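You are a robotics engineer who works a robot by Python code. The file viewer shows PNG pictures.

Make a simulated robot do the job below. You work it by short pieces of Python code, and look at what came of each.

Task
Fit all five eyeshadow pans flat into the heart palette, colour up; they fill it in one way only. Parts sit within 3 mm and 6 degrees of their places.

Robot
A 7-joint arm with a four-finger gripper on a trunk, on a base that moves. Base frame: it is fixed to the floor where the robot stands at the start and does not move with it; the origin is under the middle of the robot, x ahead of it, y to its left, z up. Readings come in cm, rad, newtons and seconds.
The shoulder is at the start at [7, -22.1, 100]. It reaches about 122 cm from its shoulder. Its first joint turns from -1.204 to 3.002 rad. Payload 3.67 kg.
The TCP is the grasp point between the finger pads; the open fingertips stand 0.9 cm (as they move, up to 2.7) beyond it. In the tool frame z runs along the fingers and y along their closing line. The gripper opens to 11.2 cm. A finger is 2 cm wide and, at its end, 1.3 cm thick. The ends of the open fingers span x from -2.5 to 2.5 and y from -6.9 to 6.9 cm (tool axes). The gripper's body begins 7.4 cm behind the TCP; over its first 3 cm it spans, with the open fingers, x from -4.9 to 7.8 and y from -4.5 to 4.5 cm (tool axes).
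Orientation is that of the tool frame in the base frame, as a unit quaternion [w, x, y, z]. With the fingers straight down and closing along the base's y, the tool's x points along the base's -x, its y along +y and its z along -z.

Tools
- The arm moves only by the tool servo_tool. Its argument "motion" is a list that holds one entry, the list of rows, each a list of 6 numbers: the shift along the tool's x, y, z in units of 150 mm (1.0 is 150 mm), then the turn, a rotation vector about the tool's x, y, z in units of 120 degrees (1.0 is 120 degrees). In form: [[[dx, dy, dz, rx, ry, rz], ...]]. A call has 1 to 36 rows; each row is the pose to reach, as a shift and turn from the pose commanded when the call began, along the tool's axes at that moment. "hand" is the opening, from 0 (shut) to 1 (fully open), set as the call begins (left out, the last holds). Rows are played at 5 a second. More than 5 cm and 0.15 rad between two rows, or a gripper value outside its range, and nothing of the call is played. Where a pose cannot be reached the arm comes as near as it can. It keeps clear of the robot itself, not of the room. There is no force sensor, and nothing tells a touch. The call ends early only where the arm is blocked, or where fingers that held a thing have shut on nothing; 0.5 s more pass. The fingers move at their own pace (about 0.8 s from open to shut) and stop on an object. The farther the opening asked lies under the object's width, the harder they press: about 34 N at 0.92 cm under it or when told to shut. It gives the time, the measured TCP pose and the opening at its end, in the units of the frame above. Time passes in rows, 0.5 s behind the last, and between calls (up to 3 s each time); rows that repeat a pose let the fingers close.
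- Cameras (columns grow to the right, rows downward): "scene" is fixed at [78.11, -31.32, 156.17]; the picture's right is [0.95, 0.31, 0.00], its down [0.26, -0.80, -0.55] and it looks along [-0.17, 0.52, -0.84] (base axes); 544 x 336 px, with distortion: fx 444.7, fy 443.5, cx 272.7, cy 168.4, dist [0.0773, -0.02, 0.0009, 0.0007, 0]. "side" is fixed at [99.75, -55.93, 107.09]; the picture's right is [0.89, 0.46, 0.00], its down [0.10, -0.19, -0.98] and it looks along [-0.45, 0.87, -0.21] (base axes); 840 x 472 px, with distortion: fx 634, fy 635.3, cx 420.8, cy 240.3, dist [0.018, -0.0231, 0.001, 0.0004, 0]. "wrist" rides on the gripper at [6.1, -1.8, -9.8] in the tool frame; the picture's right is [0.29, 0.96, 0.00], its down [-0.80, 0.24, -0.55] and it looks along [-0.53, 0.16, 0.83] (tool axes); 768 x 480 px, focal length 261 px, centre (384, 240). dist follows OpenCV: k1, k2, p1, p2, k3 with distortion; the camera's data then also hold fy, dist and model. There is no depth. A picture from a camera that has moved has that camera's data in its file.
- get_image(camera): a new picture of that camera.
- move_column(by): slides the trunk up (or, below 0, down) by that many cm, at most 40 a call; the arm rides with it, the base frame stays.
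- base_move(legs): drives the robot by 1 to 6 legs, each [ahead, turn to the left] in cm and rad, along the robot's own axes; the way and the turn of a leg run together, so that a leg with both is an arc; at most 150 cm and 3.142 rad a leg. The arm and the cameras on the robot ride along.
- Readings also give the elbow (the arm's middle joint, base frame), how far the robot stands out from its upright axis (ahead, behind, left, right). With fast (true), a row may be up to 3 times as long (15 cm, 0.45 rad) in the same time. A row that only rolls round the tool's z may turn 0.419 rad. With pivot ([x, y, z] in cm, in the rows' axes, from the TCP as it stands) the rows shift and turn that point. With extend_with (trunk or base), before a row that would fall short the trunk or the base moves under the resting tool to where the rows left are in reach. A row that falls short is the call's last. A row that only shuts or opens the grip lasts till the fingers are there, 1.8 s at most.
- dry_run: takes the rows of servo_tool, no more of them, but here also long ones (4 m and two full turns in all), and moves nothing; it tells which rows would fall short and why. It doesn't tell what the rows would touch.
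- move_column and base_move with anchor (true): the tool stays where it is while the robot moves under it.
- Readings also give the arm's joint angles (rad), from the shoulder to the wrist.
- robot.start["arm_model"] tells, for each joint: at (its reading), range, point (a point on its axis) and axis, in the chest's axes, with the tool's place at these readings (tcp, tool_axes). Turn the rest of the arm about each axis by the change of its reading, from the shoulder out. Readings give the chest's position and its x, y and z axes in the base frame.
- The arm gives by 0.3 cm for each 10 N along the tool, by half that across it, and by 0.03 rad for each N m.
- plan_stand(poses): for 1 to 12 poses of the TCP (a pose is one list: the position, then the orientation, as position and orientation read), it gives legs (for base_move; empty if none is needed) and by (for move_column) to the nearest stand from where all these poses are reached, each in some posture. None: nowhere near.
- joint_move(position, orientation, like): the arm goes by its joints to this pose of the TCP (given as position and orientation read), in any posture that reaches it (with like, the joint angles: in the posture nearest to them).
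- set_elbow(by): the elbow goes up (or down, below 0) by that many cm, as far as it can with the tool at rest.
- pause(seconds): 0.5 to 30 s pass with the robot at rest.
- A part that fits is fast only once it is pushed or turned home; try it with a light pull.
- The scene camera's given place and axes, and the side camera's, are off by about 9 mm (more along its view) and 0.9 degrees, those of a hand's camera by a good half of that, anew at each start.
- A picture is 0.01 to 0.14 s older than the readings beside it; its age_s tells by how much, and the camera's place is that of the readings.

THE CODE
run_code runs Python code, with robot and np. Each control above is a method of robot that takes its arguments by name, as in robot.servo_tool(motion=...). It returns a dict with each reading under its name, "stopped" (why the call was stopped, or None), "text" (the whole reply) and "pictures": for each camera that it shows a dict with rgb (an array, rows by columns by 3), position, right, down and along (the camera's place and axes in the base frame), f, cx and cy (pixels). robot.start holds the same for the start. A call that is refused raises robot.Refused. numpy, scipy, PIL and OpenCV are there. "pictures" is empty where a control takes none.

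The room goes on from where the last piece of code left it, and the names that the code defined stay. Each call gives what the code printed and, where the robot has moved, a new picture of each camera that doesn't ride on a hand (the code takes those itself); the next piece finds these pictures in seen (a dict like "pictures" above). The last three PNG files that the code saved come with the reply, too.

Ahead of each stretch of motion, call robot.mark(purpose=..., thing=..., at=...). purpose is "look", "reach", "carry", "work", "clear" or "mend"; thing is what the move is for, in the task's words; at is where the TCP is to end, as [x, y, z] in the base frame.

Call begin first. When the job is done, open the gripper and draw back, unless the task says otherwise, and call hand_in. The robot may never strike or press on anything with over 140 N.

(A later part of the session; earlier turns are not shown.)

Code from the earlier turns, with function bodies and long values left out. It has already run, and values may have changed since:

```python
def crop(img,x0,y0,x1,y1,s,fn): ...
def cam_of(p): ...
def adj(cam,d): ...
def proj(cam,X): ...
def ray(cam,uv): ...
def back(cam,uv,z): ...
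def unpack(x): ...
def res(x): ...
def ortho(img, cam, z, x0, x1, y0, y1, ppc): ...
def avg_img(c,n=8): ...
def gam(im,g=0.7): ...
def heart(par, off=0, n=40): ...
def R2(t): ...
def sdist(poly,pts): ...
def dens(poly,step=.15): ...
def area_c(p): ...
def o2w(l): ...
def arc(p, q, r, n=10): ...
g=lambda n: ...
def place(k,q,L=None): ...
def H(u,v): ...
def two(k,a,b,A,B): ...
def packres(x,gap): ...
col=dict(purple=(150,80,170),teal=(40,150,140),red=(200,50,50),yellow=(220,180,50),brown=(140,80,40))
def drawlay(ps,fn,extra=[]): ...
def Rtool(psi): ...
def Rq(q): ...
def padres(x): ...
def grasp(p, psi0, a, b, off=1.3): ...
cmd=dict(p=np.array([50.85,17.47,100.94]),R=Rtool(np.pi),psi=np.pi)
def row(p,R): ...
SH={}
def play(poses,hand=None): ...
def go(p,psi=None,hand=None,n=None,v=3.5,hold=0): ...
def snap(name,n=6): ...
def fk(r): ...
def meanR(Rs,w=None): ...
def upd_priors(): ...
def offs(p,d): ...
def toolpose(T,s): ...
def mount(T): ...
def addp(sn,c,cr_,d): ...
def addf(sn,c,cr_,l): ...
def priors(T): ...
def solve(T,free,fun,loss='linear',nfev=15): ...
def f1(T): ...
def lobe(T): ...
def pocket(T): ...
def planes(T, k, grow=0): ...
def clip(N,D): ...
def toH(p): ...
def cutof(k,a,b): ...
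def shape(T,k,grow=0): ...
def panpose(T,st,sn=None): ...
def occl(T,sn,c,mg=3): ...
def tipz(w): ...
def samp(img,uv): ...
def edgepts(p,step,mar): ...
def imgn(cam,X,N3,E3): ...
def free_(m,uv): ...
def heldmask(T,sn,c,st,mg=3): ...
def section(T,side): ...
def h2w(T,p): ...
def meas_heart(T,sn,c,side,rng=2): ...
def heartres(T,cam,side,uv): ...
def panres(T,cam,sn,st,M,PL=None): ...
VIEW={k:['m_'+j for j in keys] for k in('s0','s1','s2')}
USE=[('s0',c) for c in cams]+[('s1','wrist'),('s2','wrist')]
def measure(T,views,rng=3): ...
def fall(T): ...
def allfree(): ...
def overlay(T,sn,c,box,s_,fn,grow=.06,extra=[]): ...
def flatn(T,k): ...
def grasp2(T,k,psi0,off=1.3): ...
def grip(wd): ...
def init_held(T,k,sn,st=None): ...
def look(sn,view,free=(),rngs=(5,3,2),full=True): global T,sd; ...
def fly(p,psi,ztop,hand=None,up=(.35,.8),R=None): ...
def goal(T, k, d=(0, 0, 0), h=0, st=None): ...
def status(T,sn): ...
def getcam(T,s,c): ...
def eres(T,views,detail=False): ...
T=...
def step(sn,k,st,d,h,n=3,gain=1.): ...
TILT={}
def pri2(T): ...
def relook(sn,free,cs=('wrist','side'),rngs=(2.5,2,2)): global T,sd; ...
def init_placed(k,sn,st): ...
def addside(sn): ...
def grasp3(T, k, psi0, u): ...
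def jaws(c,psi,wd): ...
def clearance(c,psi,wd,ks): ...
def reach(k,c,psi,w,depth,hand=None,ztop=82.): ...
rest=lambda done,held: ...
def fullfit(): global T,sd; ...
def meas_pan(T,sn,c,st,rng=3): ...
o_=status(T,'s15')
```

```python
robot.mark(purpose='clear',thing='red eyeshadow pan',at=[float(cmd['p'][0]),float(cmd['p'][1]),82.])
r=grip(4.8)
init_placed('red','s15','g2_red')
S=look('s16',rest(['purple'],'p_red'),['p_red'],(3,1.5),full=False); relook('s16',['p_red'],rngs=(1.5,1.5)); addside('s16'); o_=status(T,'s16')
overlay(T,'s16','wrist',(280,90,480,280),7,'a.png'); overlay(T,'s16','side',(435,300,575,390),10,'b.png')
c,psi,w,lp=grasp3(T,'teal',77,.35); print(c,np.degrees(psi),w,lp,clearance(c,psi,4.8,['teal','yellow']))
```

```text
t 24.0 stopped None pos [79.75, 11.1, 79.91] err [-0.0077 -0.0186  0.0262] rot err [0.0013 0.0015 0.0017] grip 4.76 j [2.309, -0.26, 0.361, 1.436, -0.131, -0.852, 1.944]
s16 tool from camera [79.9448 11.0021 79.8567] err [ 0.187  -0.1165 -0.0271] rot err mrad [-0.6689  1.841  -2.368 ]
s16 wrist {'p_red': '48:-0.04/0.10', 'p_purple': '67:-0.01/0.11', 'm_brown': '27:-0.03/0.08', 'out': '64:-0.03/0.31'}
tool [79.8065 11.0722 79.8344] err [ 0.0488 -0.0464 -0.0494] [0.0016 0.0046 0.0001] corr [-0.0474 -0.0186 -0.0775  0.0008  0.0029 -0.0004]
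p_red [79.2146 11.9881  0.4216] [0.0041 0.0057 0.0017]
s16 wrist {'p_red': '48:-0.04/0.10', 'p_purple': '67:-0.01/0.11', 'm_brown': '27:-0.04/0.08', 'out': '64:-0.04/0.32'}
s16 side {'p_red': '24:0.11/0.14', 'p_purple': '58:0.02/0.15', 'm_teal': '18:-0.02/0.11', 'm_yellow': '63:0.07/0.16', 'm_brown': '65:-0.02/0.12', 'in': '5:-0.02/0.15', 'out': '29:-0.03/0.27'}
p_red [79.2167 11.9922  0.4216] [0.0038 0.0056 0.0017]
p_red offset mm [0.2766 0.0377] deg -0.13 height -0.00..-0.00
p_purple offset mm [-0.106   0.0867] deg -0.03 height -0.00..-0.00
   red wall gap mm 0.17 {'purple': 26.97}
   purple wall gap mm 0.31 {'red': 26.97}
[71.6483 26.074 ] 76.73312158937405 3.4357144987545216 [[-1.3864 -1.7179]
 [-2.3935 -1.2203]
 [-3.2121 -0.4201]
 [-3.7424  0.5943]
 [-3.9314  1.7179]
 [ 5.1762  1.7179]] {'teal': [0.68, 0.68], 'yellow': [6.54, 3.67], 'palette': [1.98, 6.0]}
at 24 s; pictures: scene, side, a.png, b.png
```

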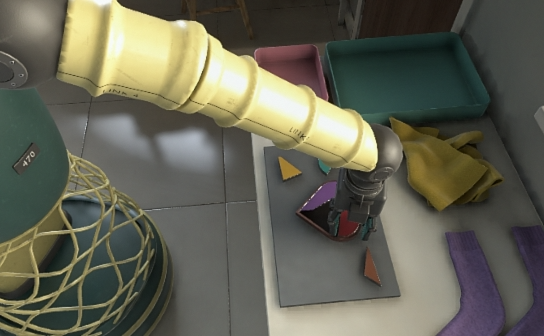

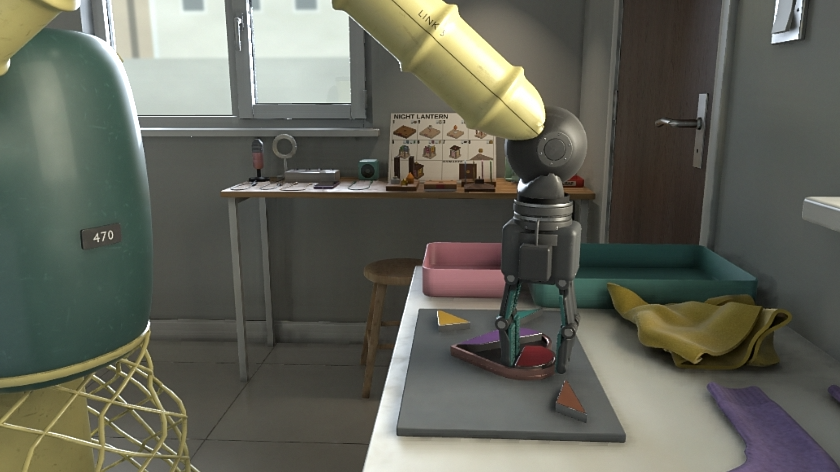

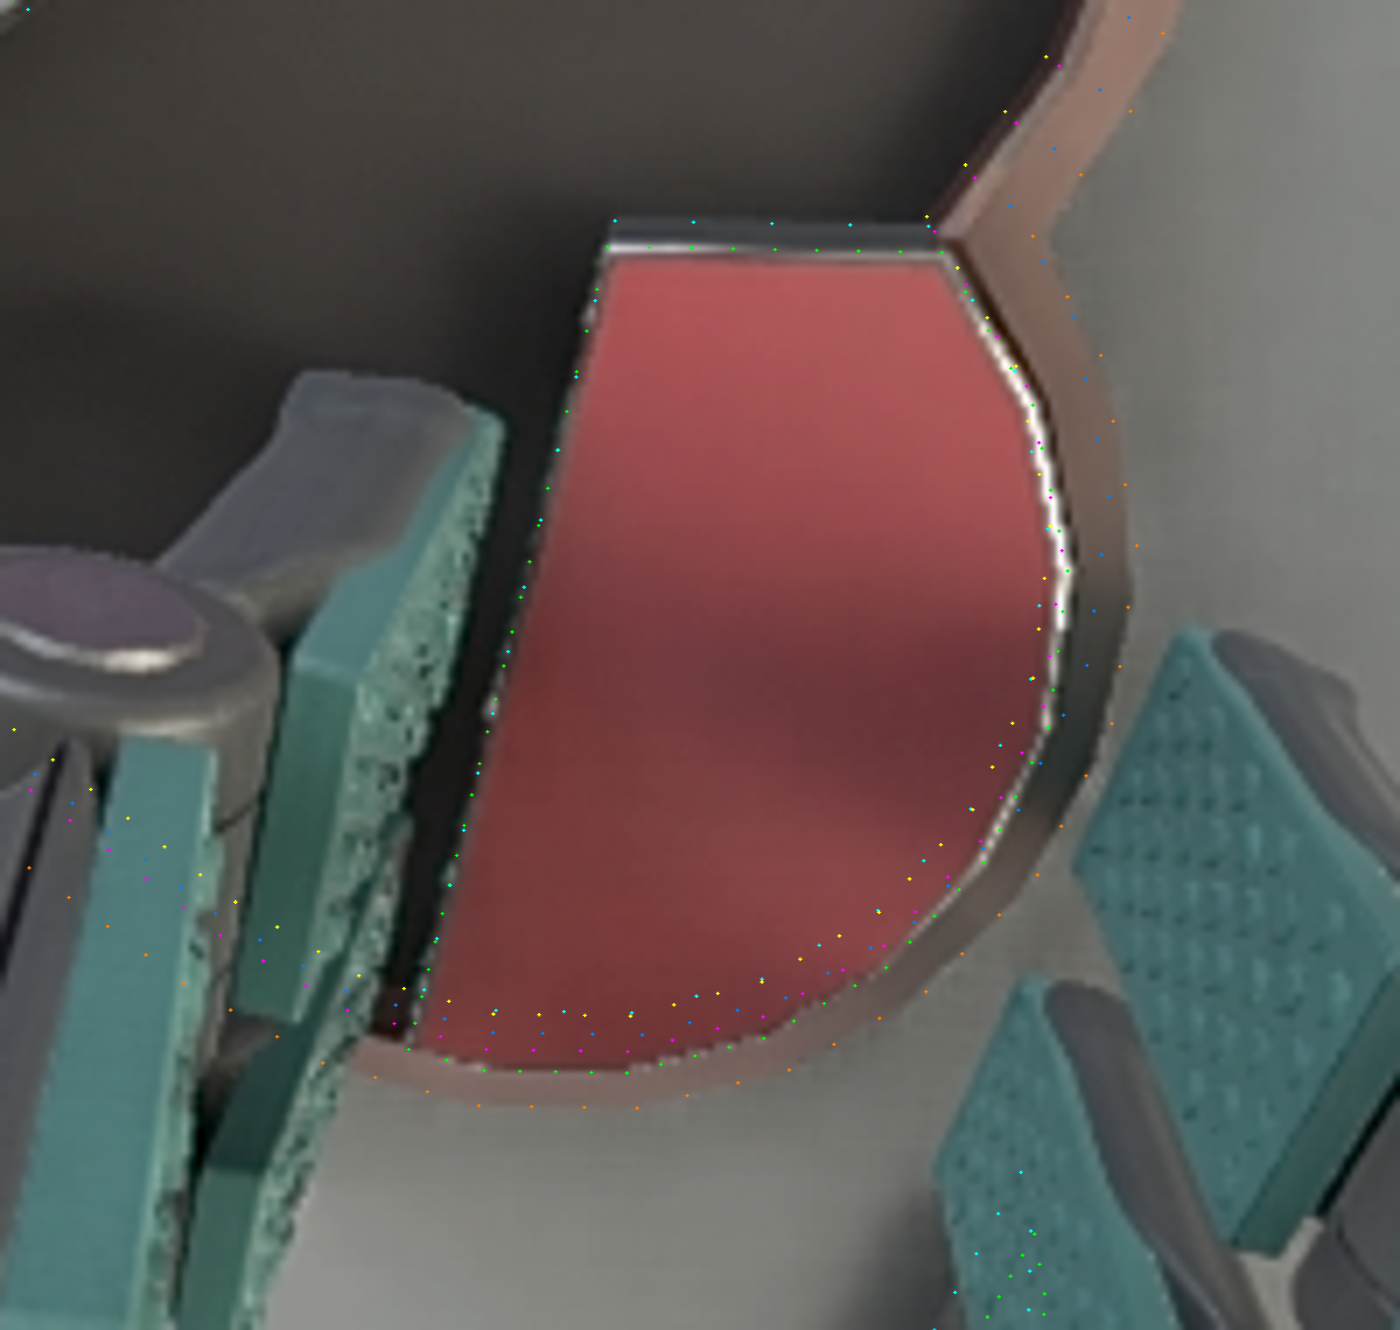

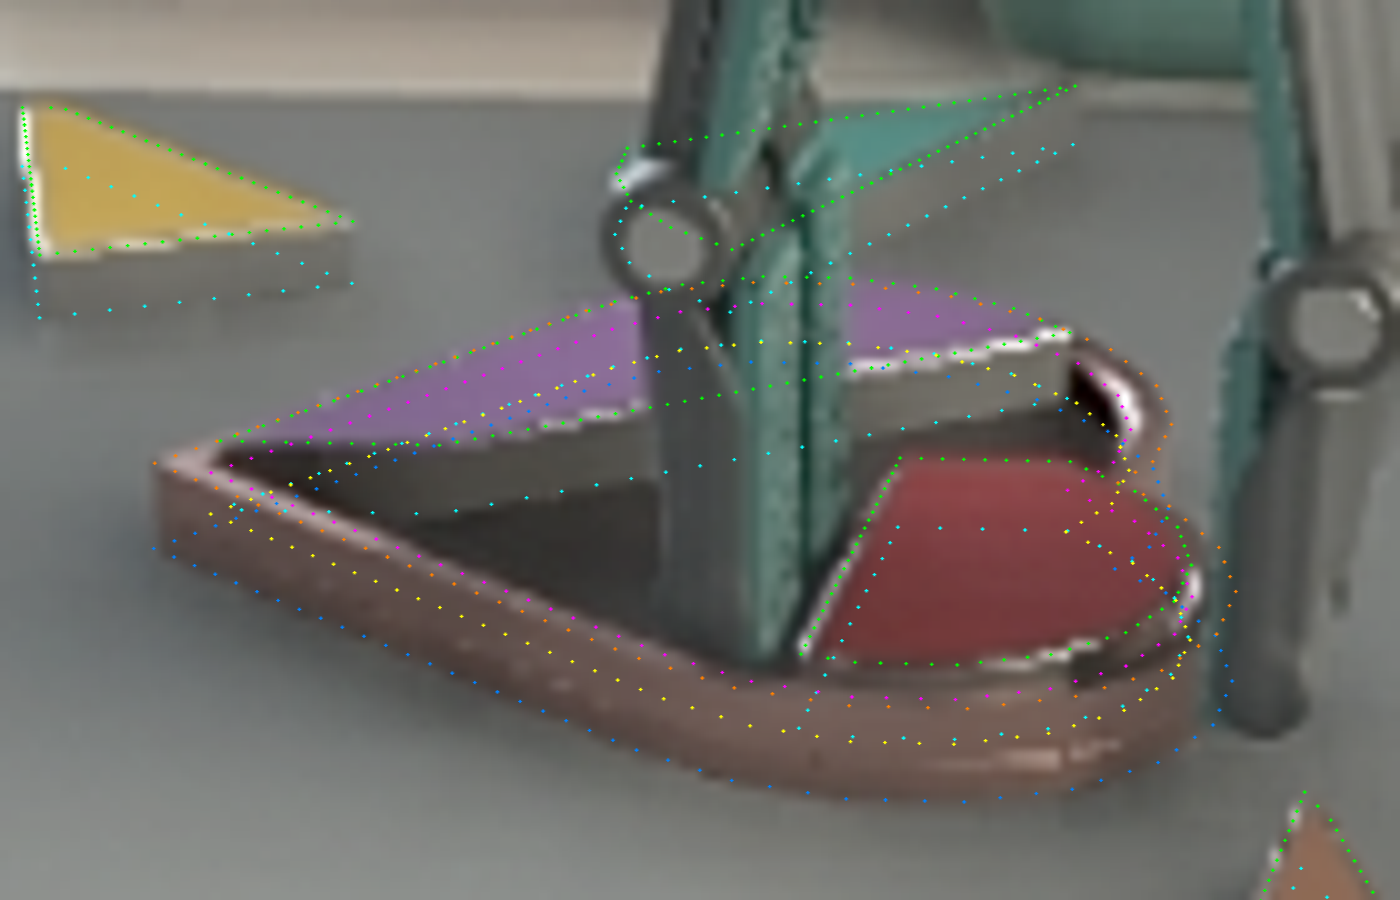

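```python
r=reach('teal',c,psi,w,.38)
S=look('s17',VIEW['s16'],[],(4,2),full=False); fullfit(); eres(T,USE[-1:],True)
init_held(T,'teal','s17'); print('depth',tipz(w)-.015-T['g_teal'][2],T['g_teal']); gi=T.pop('g_teal')
c,psi,w,lp=grasp3(T,'teal',77,.35); pa,Ra=toolpose(T,'s17'); print(c-pa[:2],psi-np.arctan2(Ra[1,0],Ra[0,0]),w)
overlay(T,'s17','wrist',(150,30,600,380),3,'a.png')
```

```text
t 26.6 stopped None pos [71.7, 25.81, 79.33] err [ 0.0517 -0.264   0.093 ] rot err [0.0016 0.0012 0.0006] grip 4.76 j [2.257, -0.295, 0.663, 1.422, -0.436, -0.894, 2.73]
s17 tool from camera [71.6883 25.9146 79.262 ] err [ 0.04   -0.1593  0.0249] rot err mrad [ 0.8959  0.2861 -0.6735]
s17 wrist {'p_purple': '41:0.27/0.09', 'm_teal': '83:0.01/0.23', 'm_yellow': '13:0.19/0.13', 'out': '5:0.20/0.17'}
tool [71.6526 25.877  79.2699] err [ 0.0043 -0.1969  0.0329] [0.0025 0.0002 0.0022] corr [-0.0252 -0.0148 -0.0338  0.0004 -0.0005  0.0012]
he [-0.1464 -0.0585  0.1225 -0.0047  0.0039  0.0038]
z [75.9953 76.9395]
zin [0.4994]
hs [7.8587 2.6151 3.7012 2.3646]
hpose [69.5428 11.0889  0.4242]
gap [0.1125 0.1139]
hz [0.4804 1.1434 0.4977 0.1181 0.0065]
s17 wrist {'p_purple': '41:0.16/0.08', 'm_teal': '83:-0.03/0.15', 'm_yellow': '13:0.13/0.17', 'out': '5:0.09/0.18'}
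depth 0.3567920425112443 [-0.1658  0.4951  2.324   2.6607  0.      0.    ]
[-0.0073  0.1967] 0.0010816757522622567 3.433475009350251
at 27 s; pictures: scene, side, a.png
```

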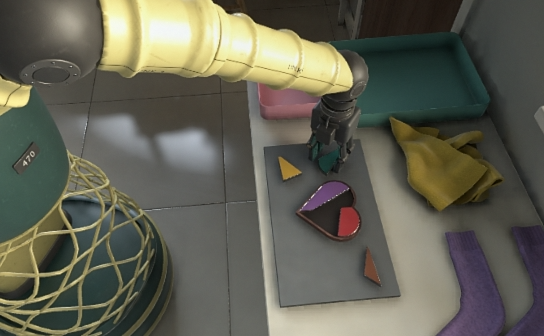

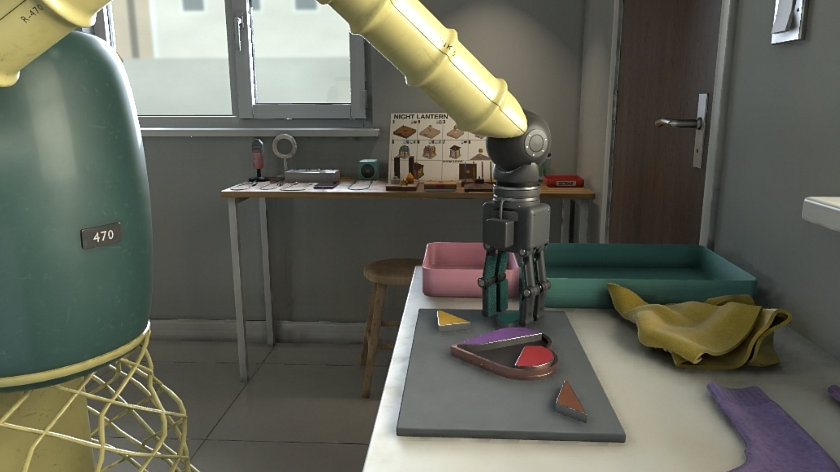

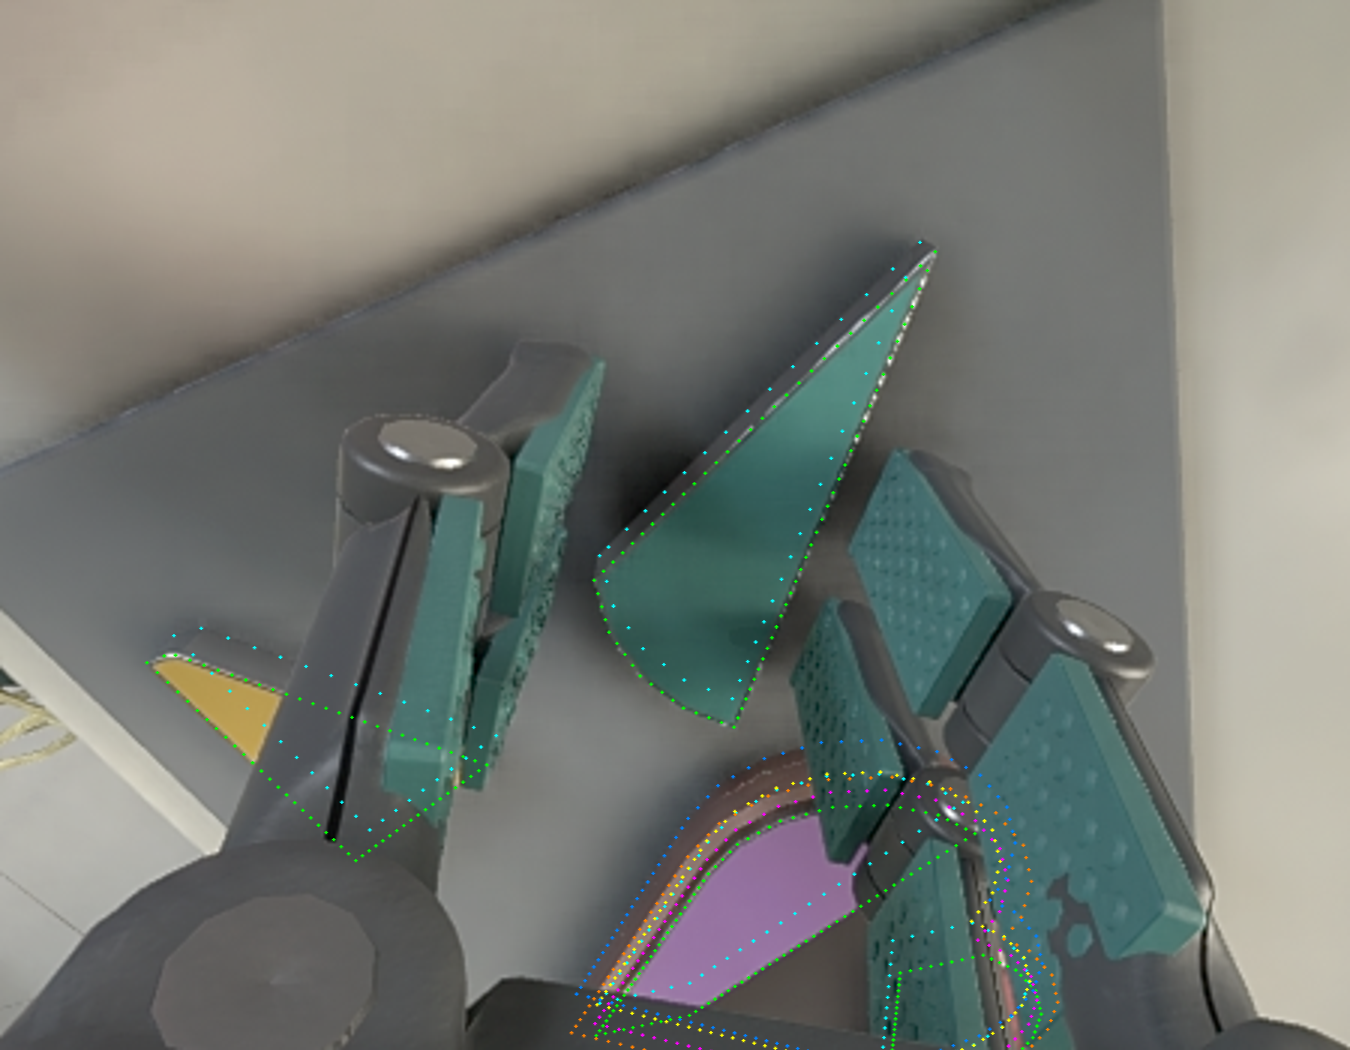

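```python
r=grip(w-.6)
T['g_teal']=gi.copy()
S=look('s18',rest(['purple','red'],'g_teal'),['g_teal'],full=False); relook('s18',['g_teal'],cs=('wrist',))
overlay(T,'s18','wrist',(280,90,500,310),6,'a.png'); overlay(T,'s18','side',(460,270,580,350),10,'b.png')
```

```text
t 27.1 stopped None pos [71.72, 25.81, 79.29] err [ 0.0717 -0.264   0.053 ] rot err [0.0016 0.0012 0.0006] grip 3.49 j [2.257, -0.295, 0.663, 1.422, -0.436, -0.894, 2.73]
s18 tool from camera [71.7069 25.9056 79.2313] err [ 0.0586 -0.1683 -0.0058] rot err mrad [ 1.0036  0.382  -0.7493]
s18 wrist {'g_teal': '56:-0.01/0.16', 'p_purple': '34:0.12/0.17', 'm_yellow': '18:0.14/0.15', 'out': '11:0.00/0.15'}
tool [71.6882 25.8573 79.229 ] err [ 0.0399 -0.2167 -0.008 ] [0.0032 0.0015 0.0015] corr [-0.0064 -0.0332 -0.0479  0.0013  0.0007  0.0005]
g_teal [-0.1681  0.4994  2.2997  2.6646 -0.0073 -0.0029] [0.0134 0.0088 0.0302 0.0029 0.0093 0.0083]
s18 wrist {'g_teal': '56:-0.01/0.16', 'p_purple': '34:0.12/0.17', 'm_yellow': '18:0.14/0.15', 'out': '12:0.00/0.14'}
g_teal [-0.1671  0.499   2.2977  2.6646 -0.0072 -0.0027] [0.0134 0.0088 0.0302 0.0029 0.0093 0.0083]
at 27 s; pictures: scene, side, a.png, b.png
```

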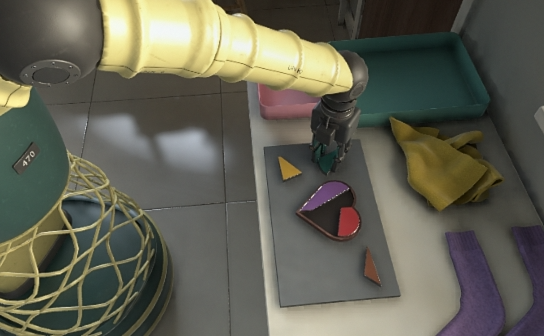

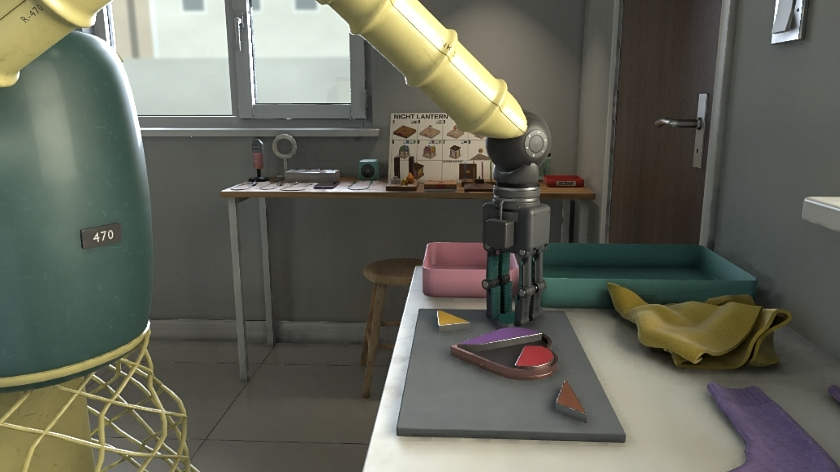

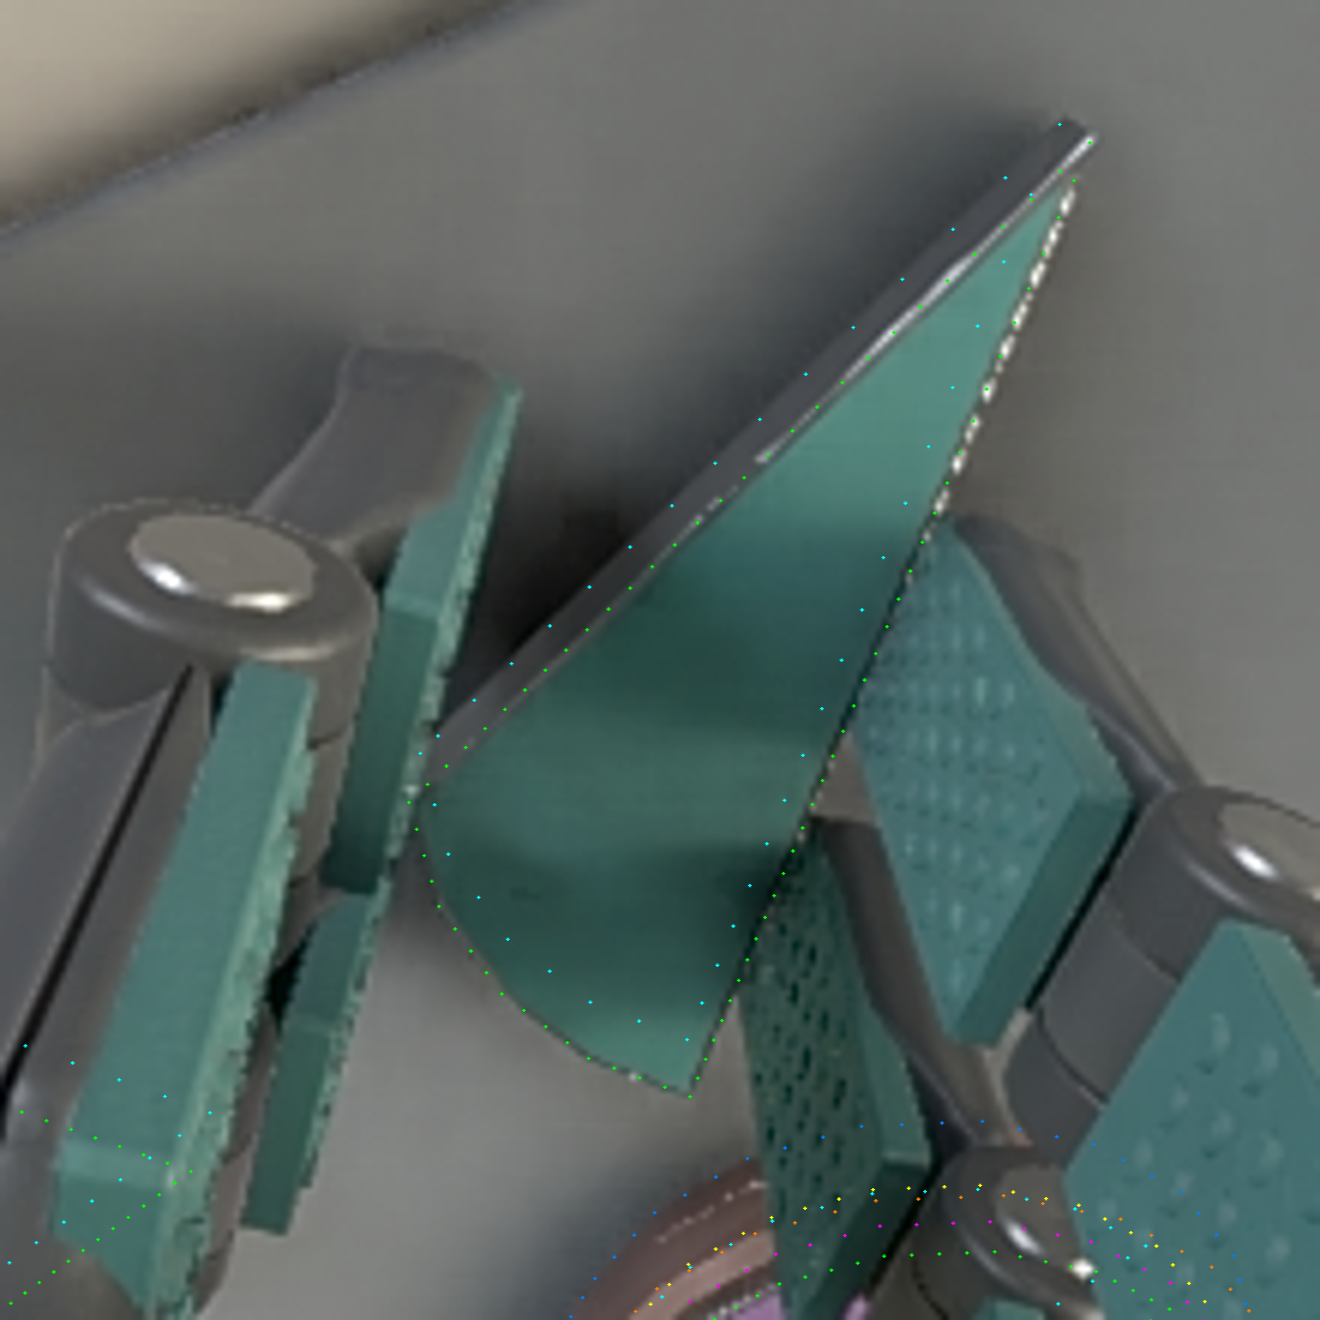

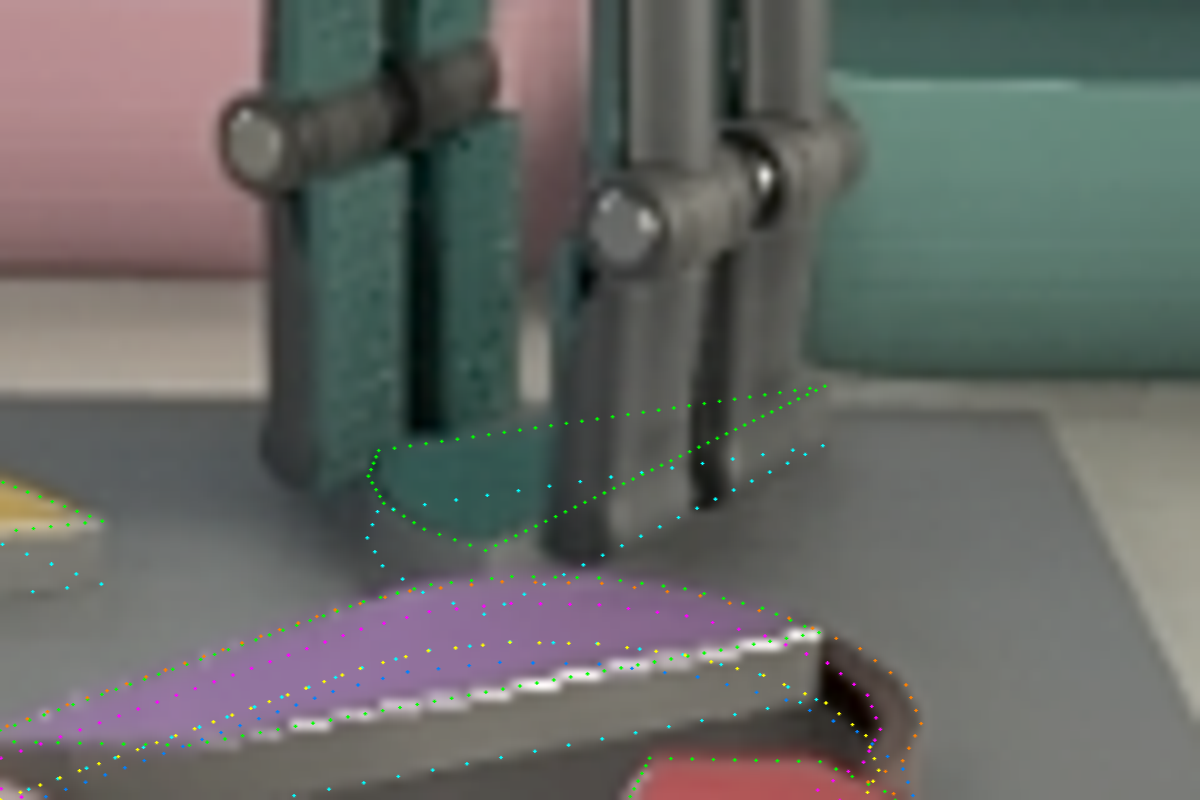

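```python
GROW=.07
p,psi,_,_=goal(T,'teal',np.array([-.06,-.01,.002]),1.3); print(p,np.degrees(psi))
pe=goal(T,'teal',np.zeros(3),.42)[0]
robot.mark(purpose='carry',thing='teal eyeshadow pan',at=[float(v) for v in pe])
r=fly(p,psi,82.4)
T['g2_teal']=T['g_teal'].copy()
S=look('s19',rest(['purple','red'],'g2_teal'),['g2_teal'],(3,2),full=False); relook('s19',['g2_teal'],rngs=(1.5,1.5)); addside('s19')
fullfit(); eres(T,USE[-2:],True); status(T,'s19'); print(T['g_teal'],T['g2_teal'])
overlay(T,'s19','wrist',(200,20,580,340),4,'a.png'); overlay(T,'s19','side',(435,300,575,390),10,'b.png')
```

```text
[76.8657 15.5387 81.0366] 231.74637606264574
t 32.1 stopped None pos [76.88, 15.59, 81.05] err [0.0143 0.0513 0.0134] rot err [-0.0062  0.0037 -0.0009] grip 3.49 j [1.986, 0.101, 1.051, 1.456, -1.07, -1.197, 0.246]
s19 tool from camera [76.7612 15.5056 81.1227] err [-0.1045 -0.0331  0.0862] rot err mrad [-4.9027  2.6447 -6.5825]
s19 wrist {'g2_teal': '58:-0.01/0.22', 'p_purple': '37:-0.01/0.08', 'p_red': '29:-0.06/0.15', 'm_yellow': '69:-0.10/0.10', 'm_brown': '46:-0.01/0.16', 'in': '31:0.03/0.47', 'out': '71:0.03/0.25'}
tool [76.9022 15.5451 81.0632] err [0.0364 0.0064 0.0266] [-0.0055  0.0016 -0.0036] corr [ 0.0682  0.0042 -0.0501  0.0005 -0.0009 -0.0009]
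g2_teal [-0.1585  0.5162  2.3191  2.6609  0.0023 -0.016 ] [0.0135 0.0096 0.0319 0.0034 0.0096 0.0095]
s19 wrist {'g2_teal': '57:-0.01/0.21', 'p_purple': '36:0.03/0.08', 'p_red': '29:-0.00/0.15', 'm_yellow': '69:-0.05/0.09', 'm_brown': '46:0.07/0.14', 'in': '31:0.08/0.45', 'out': '71:0.02/0.24'}
s19 side {'p_purple': '17:0.07/0.14', 'p_red': '41:-0.05/0.16', 'm_yellow': '63:0.02/0.18', 'm_brown': '65:-0.00/0.13', 'in': '14:-0.02/0.22', 'out': '42:0.02/0.25'}
g2_teal [-0.1446  0.5125  2.2924  2.6615  0.0016 -0.0149] [0.0133 0.0095 0.0319 0.0034 0.0096 0.0094]
he [-0.1462 -0.0586  0.1223 -0.0047  0.0039  0.0038]
z [75.9954 76.9393]
zin [0.4999]
hs [7.8584 2.6153 3.701  2.3643]
hpose [69.5425 11.089   0.4242]
gap [0.1124 0.1142]
hz [0.4822 1.1422 0.4956 0.1168 0.0003]
s19 wrist {'g2_teal': '57:-0.01/0.21', 'p_purple': '36:0.01/0.08', 'p_red': '29:-0.01/0.11', 'm_yellow': '69:-0.04/0.09', 'm_brown': '46:0.07/0.13', 'in': '31:0.05/0.45', 'out': '71:0.07/0.23'}
s19 side {'p_purple': '17:0.06/0.14', 'p_red': '41:-0.04/0.15'}
g2_teal offset mm [-0.5392 -0.276 ] deg -0.27 height 1.27..1.36
p_purple offset mm [-0.1285  0.1534] deg 0.01 height -0.00..-0.00
p_red offset mm [0.3372 0.03  ] deg -0.09 height -0.00..-0.00
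   teal wall gap mm 0.59 {'purple': 0.84, 'red': 0.51}
   purple wall gap mm 0.22 {'teal': 0.84, 'red': 26.87}
   red wall gap mm 0.07 {'teal': 0.51, 'purple': 26.87}
[-0.1662  0.499   2.2977  2.6646 -0.0073 -0.0027] [-0.1437  0.5125  2.2925  2.6615  0.0015 -0.0148]
at 32 s; pictures: scene, side, a.png, b.png
```

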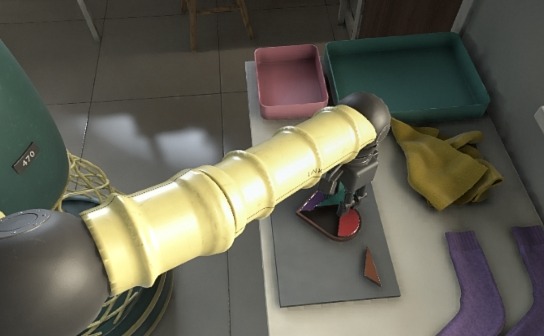

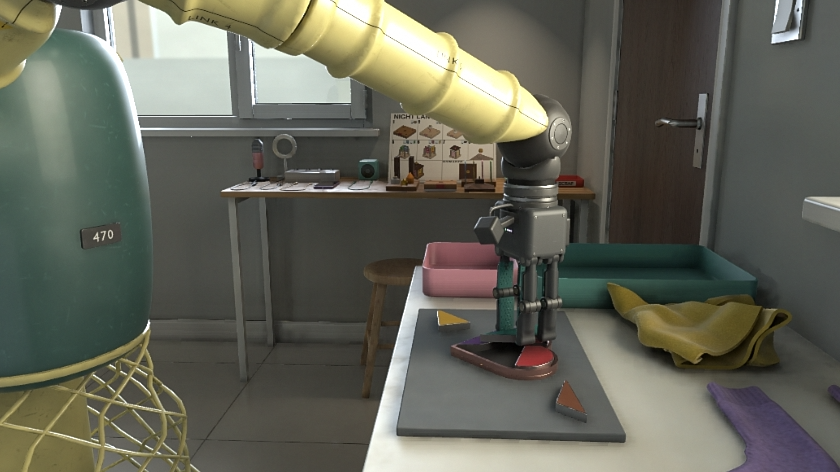

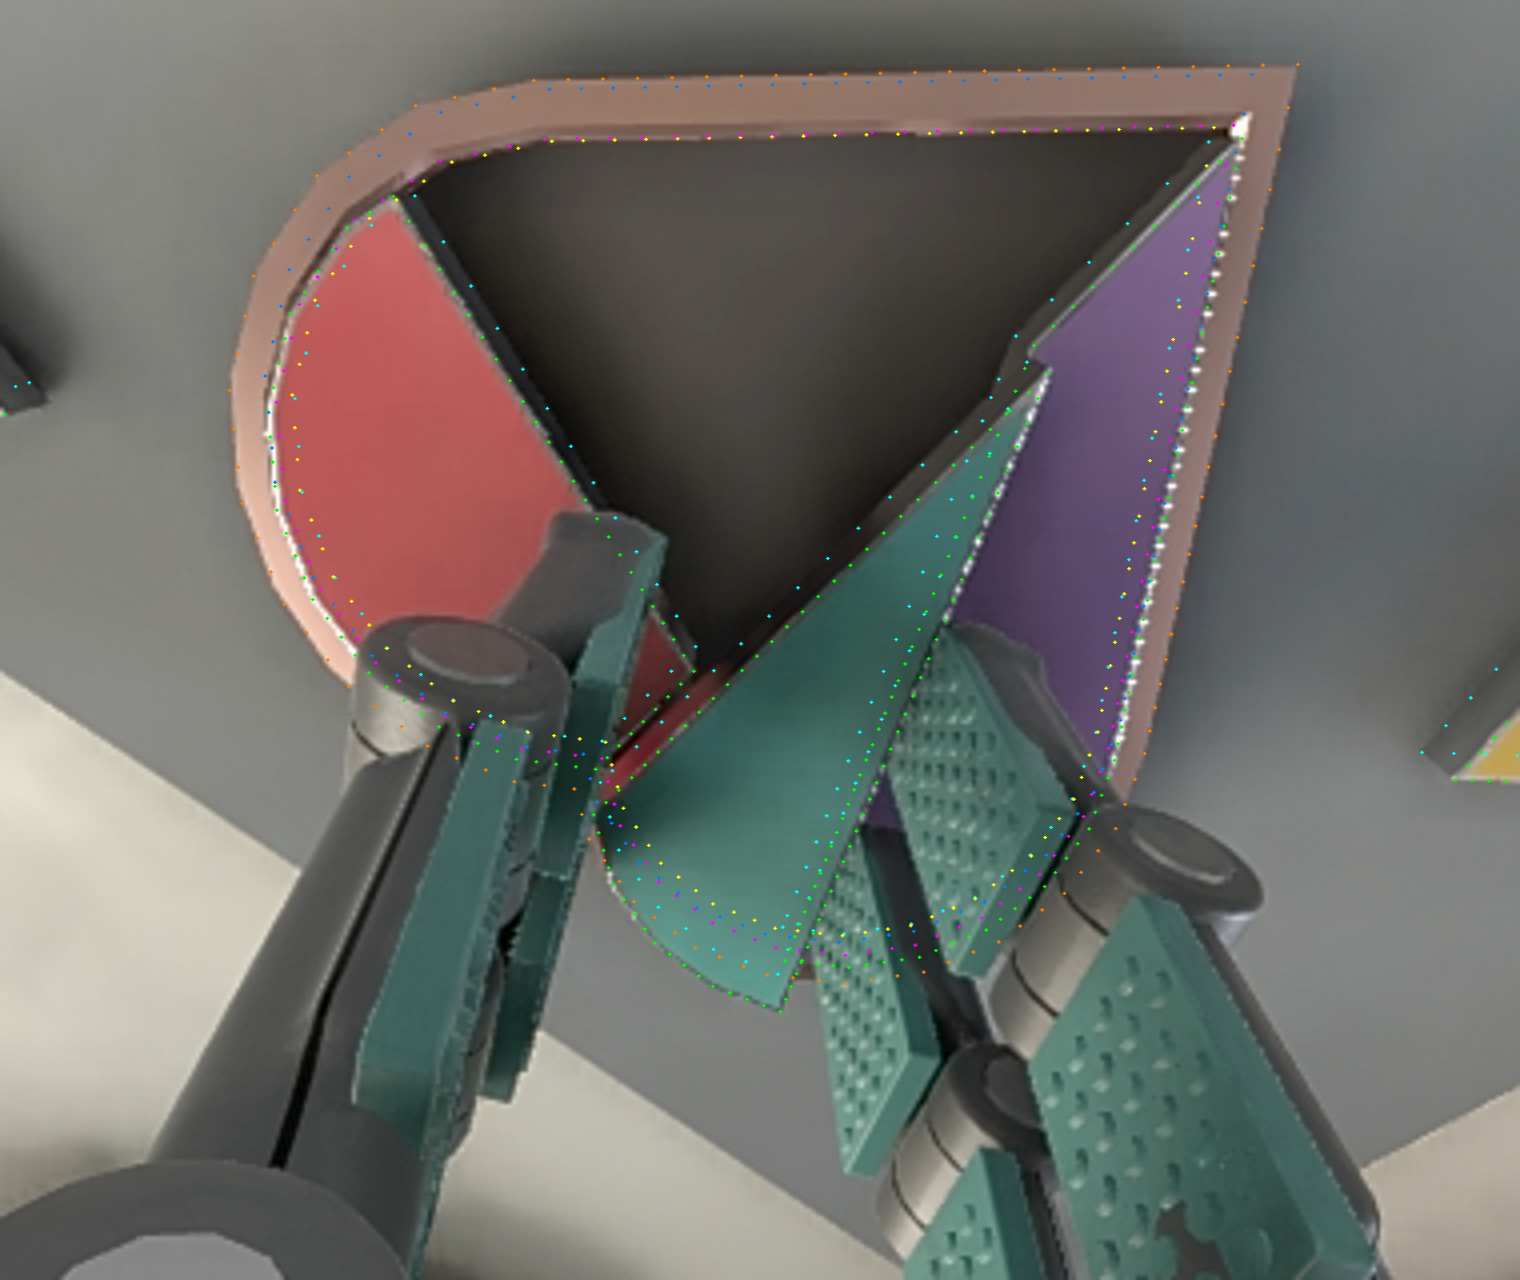

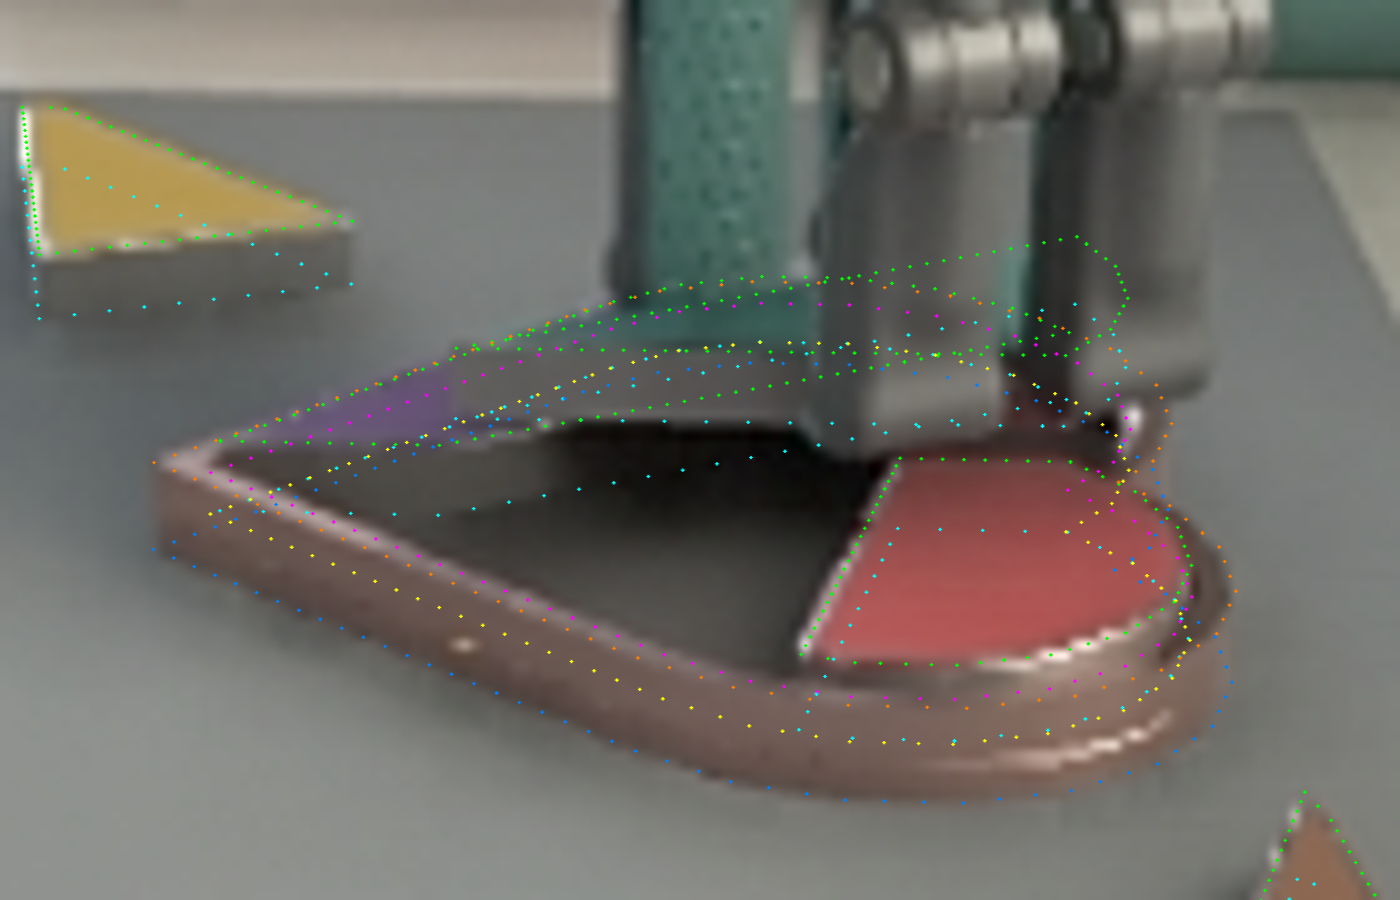

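```python
r=step('s19','teal','g2_teal',(-.045,-.005,.001),1.02,n=2,gain=1)
S=look('s20',VIEW['s19'],[],(3,1.5),full=False); relook('s20',[],rngs=(1.5,)); addside('s20'); o_=status(T,'s20')
overlay(T,'s20','wrist',(310,70,520,290),6,'a.png')
```

```text
move [-0.0003  0.0249 -0.3062] 0.005743756278796752
t 32.7 stopped None pos [76.93, 15.47, 80.72] err [ 0.0645 -0.0936 -0.0104] rot err [0.0027 0.0036 0.0005] grip 3.49 j [1.981, 0.105, 1.052, 1.456, -1.07, -1.19, 0.236]
s20 tool from camera [77.0984 15.5014 80.8659] err [ 0.2329 -0.0622  0.1355] rot err mrad [ 5.0348  5.3167 -4.3973]
s20 wrist {'g2_teal': '57:-0.02/0.18', 'p_purple': '38:0.02/0.08', 'p_red': '32:0.01/0.13', 'm_yellow': '69:-0.04/0.09', 'm_brown': '44:0.03/0.10', 'in': '32:0.01/0.28', 'out': '71:0.07/0.26'}
tool [76.9403 15.5431 80.7565] err [ 0.0748 -0.0205  0.0261] [ 0.0034  0.0045 -0.001 ] corr [-0.0557  0.0598 -0.0762  0.0002  0.0003  0.0003]
s20 wrist {'g2_teal': '57:-0.02/0.18', 'p_purple': '37:0.02/0.08', 'p_red': '33:0.01/0.13', 'm_yellow': '69:-0.04/0.09', 'm_brown': '44:0.03/0.10', 'in': '32:0.01/0.28', 'out': '71:0.08/0.27'}
s20 side {'g2_teal': '3:-0.38/0.13', 'p_purple': '19:0.11/0.14', 'p_red': '33:-0.02/0.16', 'm_yellow': '63:0.02/0.19', 'm_brown': '66:-0.01/0.15', 'in': '7:-0.03/0.21', 'out': '42:0.06/0.24'}
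g2_teal offset mm [-0.2577 -0.2459] deg 0.20 height 0.95..1.08
p_purple offset mm [-0.1285  0.1534] deg 0.01 height -0.00..-0.00
p_red offset mm [0.3372 0.03  ] deg -0.09 height -0.00..-0.00
   teal wall gap mm 0.46 {'purple': 1.03, 'red': 0.68}
   purple wall gap mm 0.22 {'teal': 1.03, 'red': 26.87}
   red wall gap mm 0.07 {'teal': 0.68, 'purple': 26.87}
at 33 s; pictures: scene, side, a.png
```

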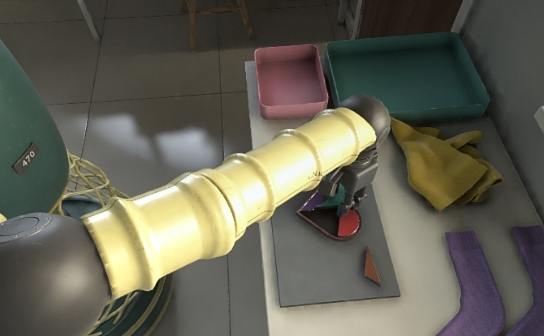

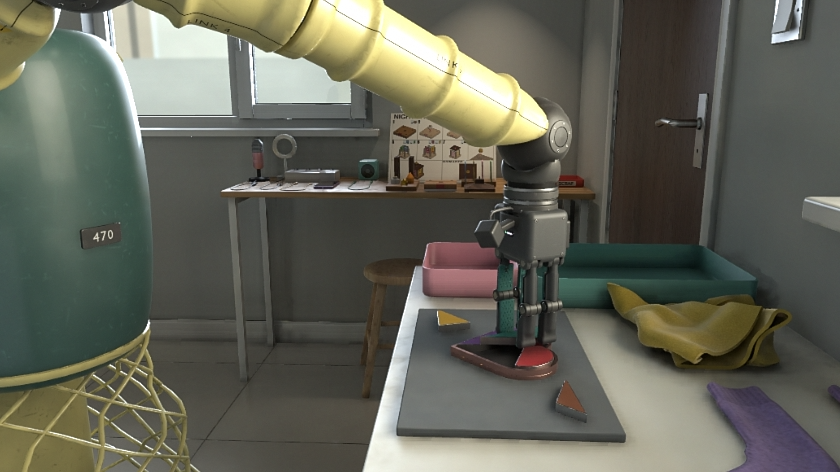

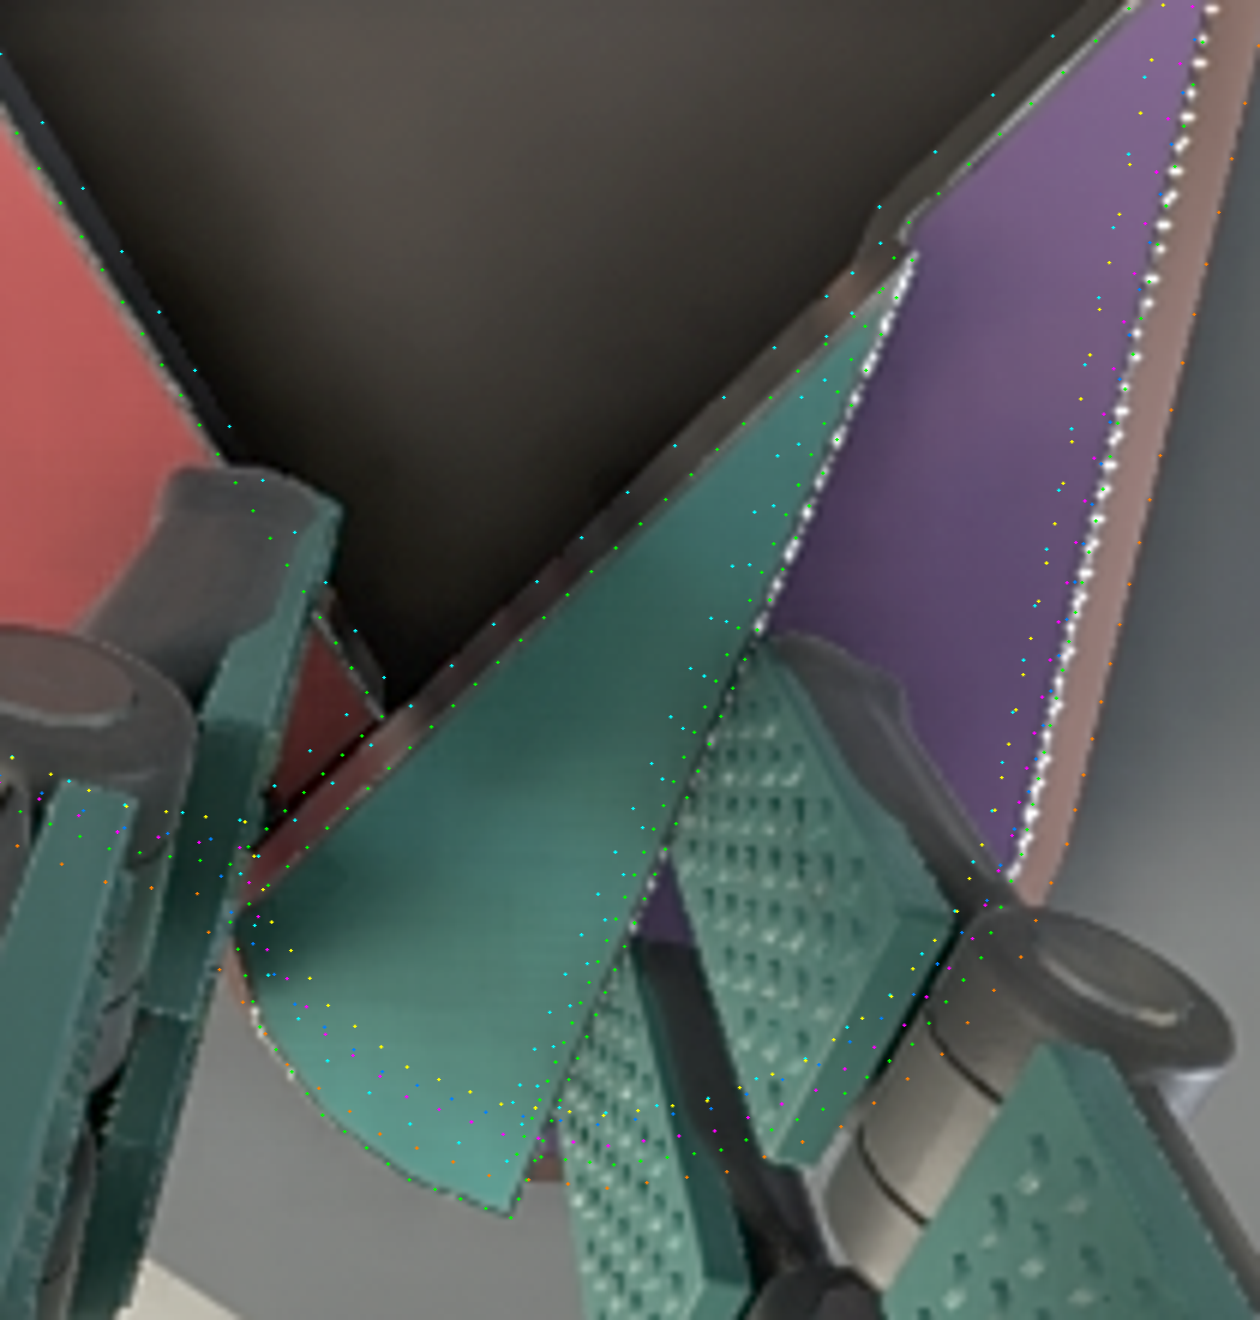

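```python
r=step('s20','teal','g2_teal',(-.045,.005,0.0),.44,n=3,gain=1)
S=look('s21',VIEW['s19'],[],(3,1.5),full=False); relook('s21',[],rngs=(1.5,)); addside('s21'); o_=status(T,'s21')
overlay(T,'s21','wrist',(310,70,520,290),6,'a.png'); overlay(T,'s21','side',(435,300,575,390),10,'b.png')
```

```text
move [-0.0317  0.0176 -0.5869] -0.003611770412154769
t 33.4 stopped None pos [77.01, 15.6, 80.14] err [ 0.1762  0.0188 -0.0035] rot err [0.0018 0.0053 0.0032] grip 3.49 j [1.977, 0.103, 1.047, 1.459, -1.072, -1.183, 0.237]
s21 tool from camera [76.8502 15.5194 80.2936] err [ 0.0164 -0.0618  0.15  ] rot err mrad [ 3.8445  3.1535 -0.907 ]
s21 wrist {'g2_teal': '56:-0.06/0.20', 'p_purple': '37:0.06/0.10', 'p_red': '24:-0.02/0.14', 'm_yellow': '69:-0.07/0.10', 'm_brown': '44:0.05/0.10', 'in': '32:0.07/0.33', 'out': '70:0.03/0.23'}
tool [76.8842 15.5262 80.2157] err [ 0.0504 -0.055   0.0721] [0.0024 0.005  0.0023] corr [-0.0006 -0.0134 -0.0365 -0.      0.0002 -0.0007]
s21 wrist {'g2_teal': '56:-0.06/0.20', 'p_purple': '36:0.08/0.10', 'p_red': '25:-0.01/0.14', 'm_yellow': '69:-0.07/0.10', 'm_brown': '44:0.05/0.09', 'in': '32:0.09/0.34', 'out': '70:0.07/0.23'}
s21 side {'g2_teal': '5:-0.78/0.06', 'p_purple': '29:0.06/0.12', 'p_red': '28:0.00/0.15', 'm_yellow': '63:0.01/0.19', 'm_brown': '66:0.01/0.16', 'in': '9:-0.01/0.19', 'out': '40:-0.13/0.28'}
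g2_teal offset mm [-0.8593 -0.1879] deg 0.18 height 0.42..0.54
p_purple offset mm [-0.1285  0.1534] deg 0.01 height -0.00..-0.00
p_red offset mm [0.3372 0.03  ] deg -0.09 height -0.00..-0.00
   teal wall gap mm 0.99 {'purple': 0.71, 'red': 0.73}
   purple wall gap mm 0.22 {'teal': 0.71, 'red': 26.87}
   red wall gap mm 0.07 {'teal': 0.73, 'purple': 26.87}
at 33 s; pictures: scene, side, a.png, b.png
```

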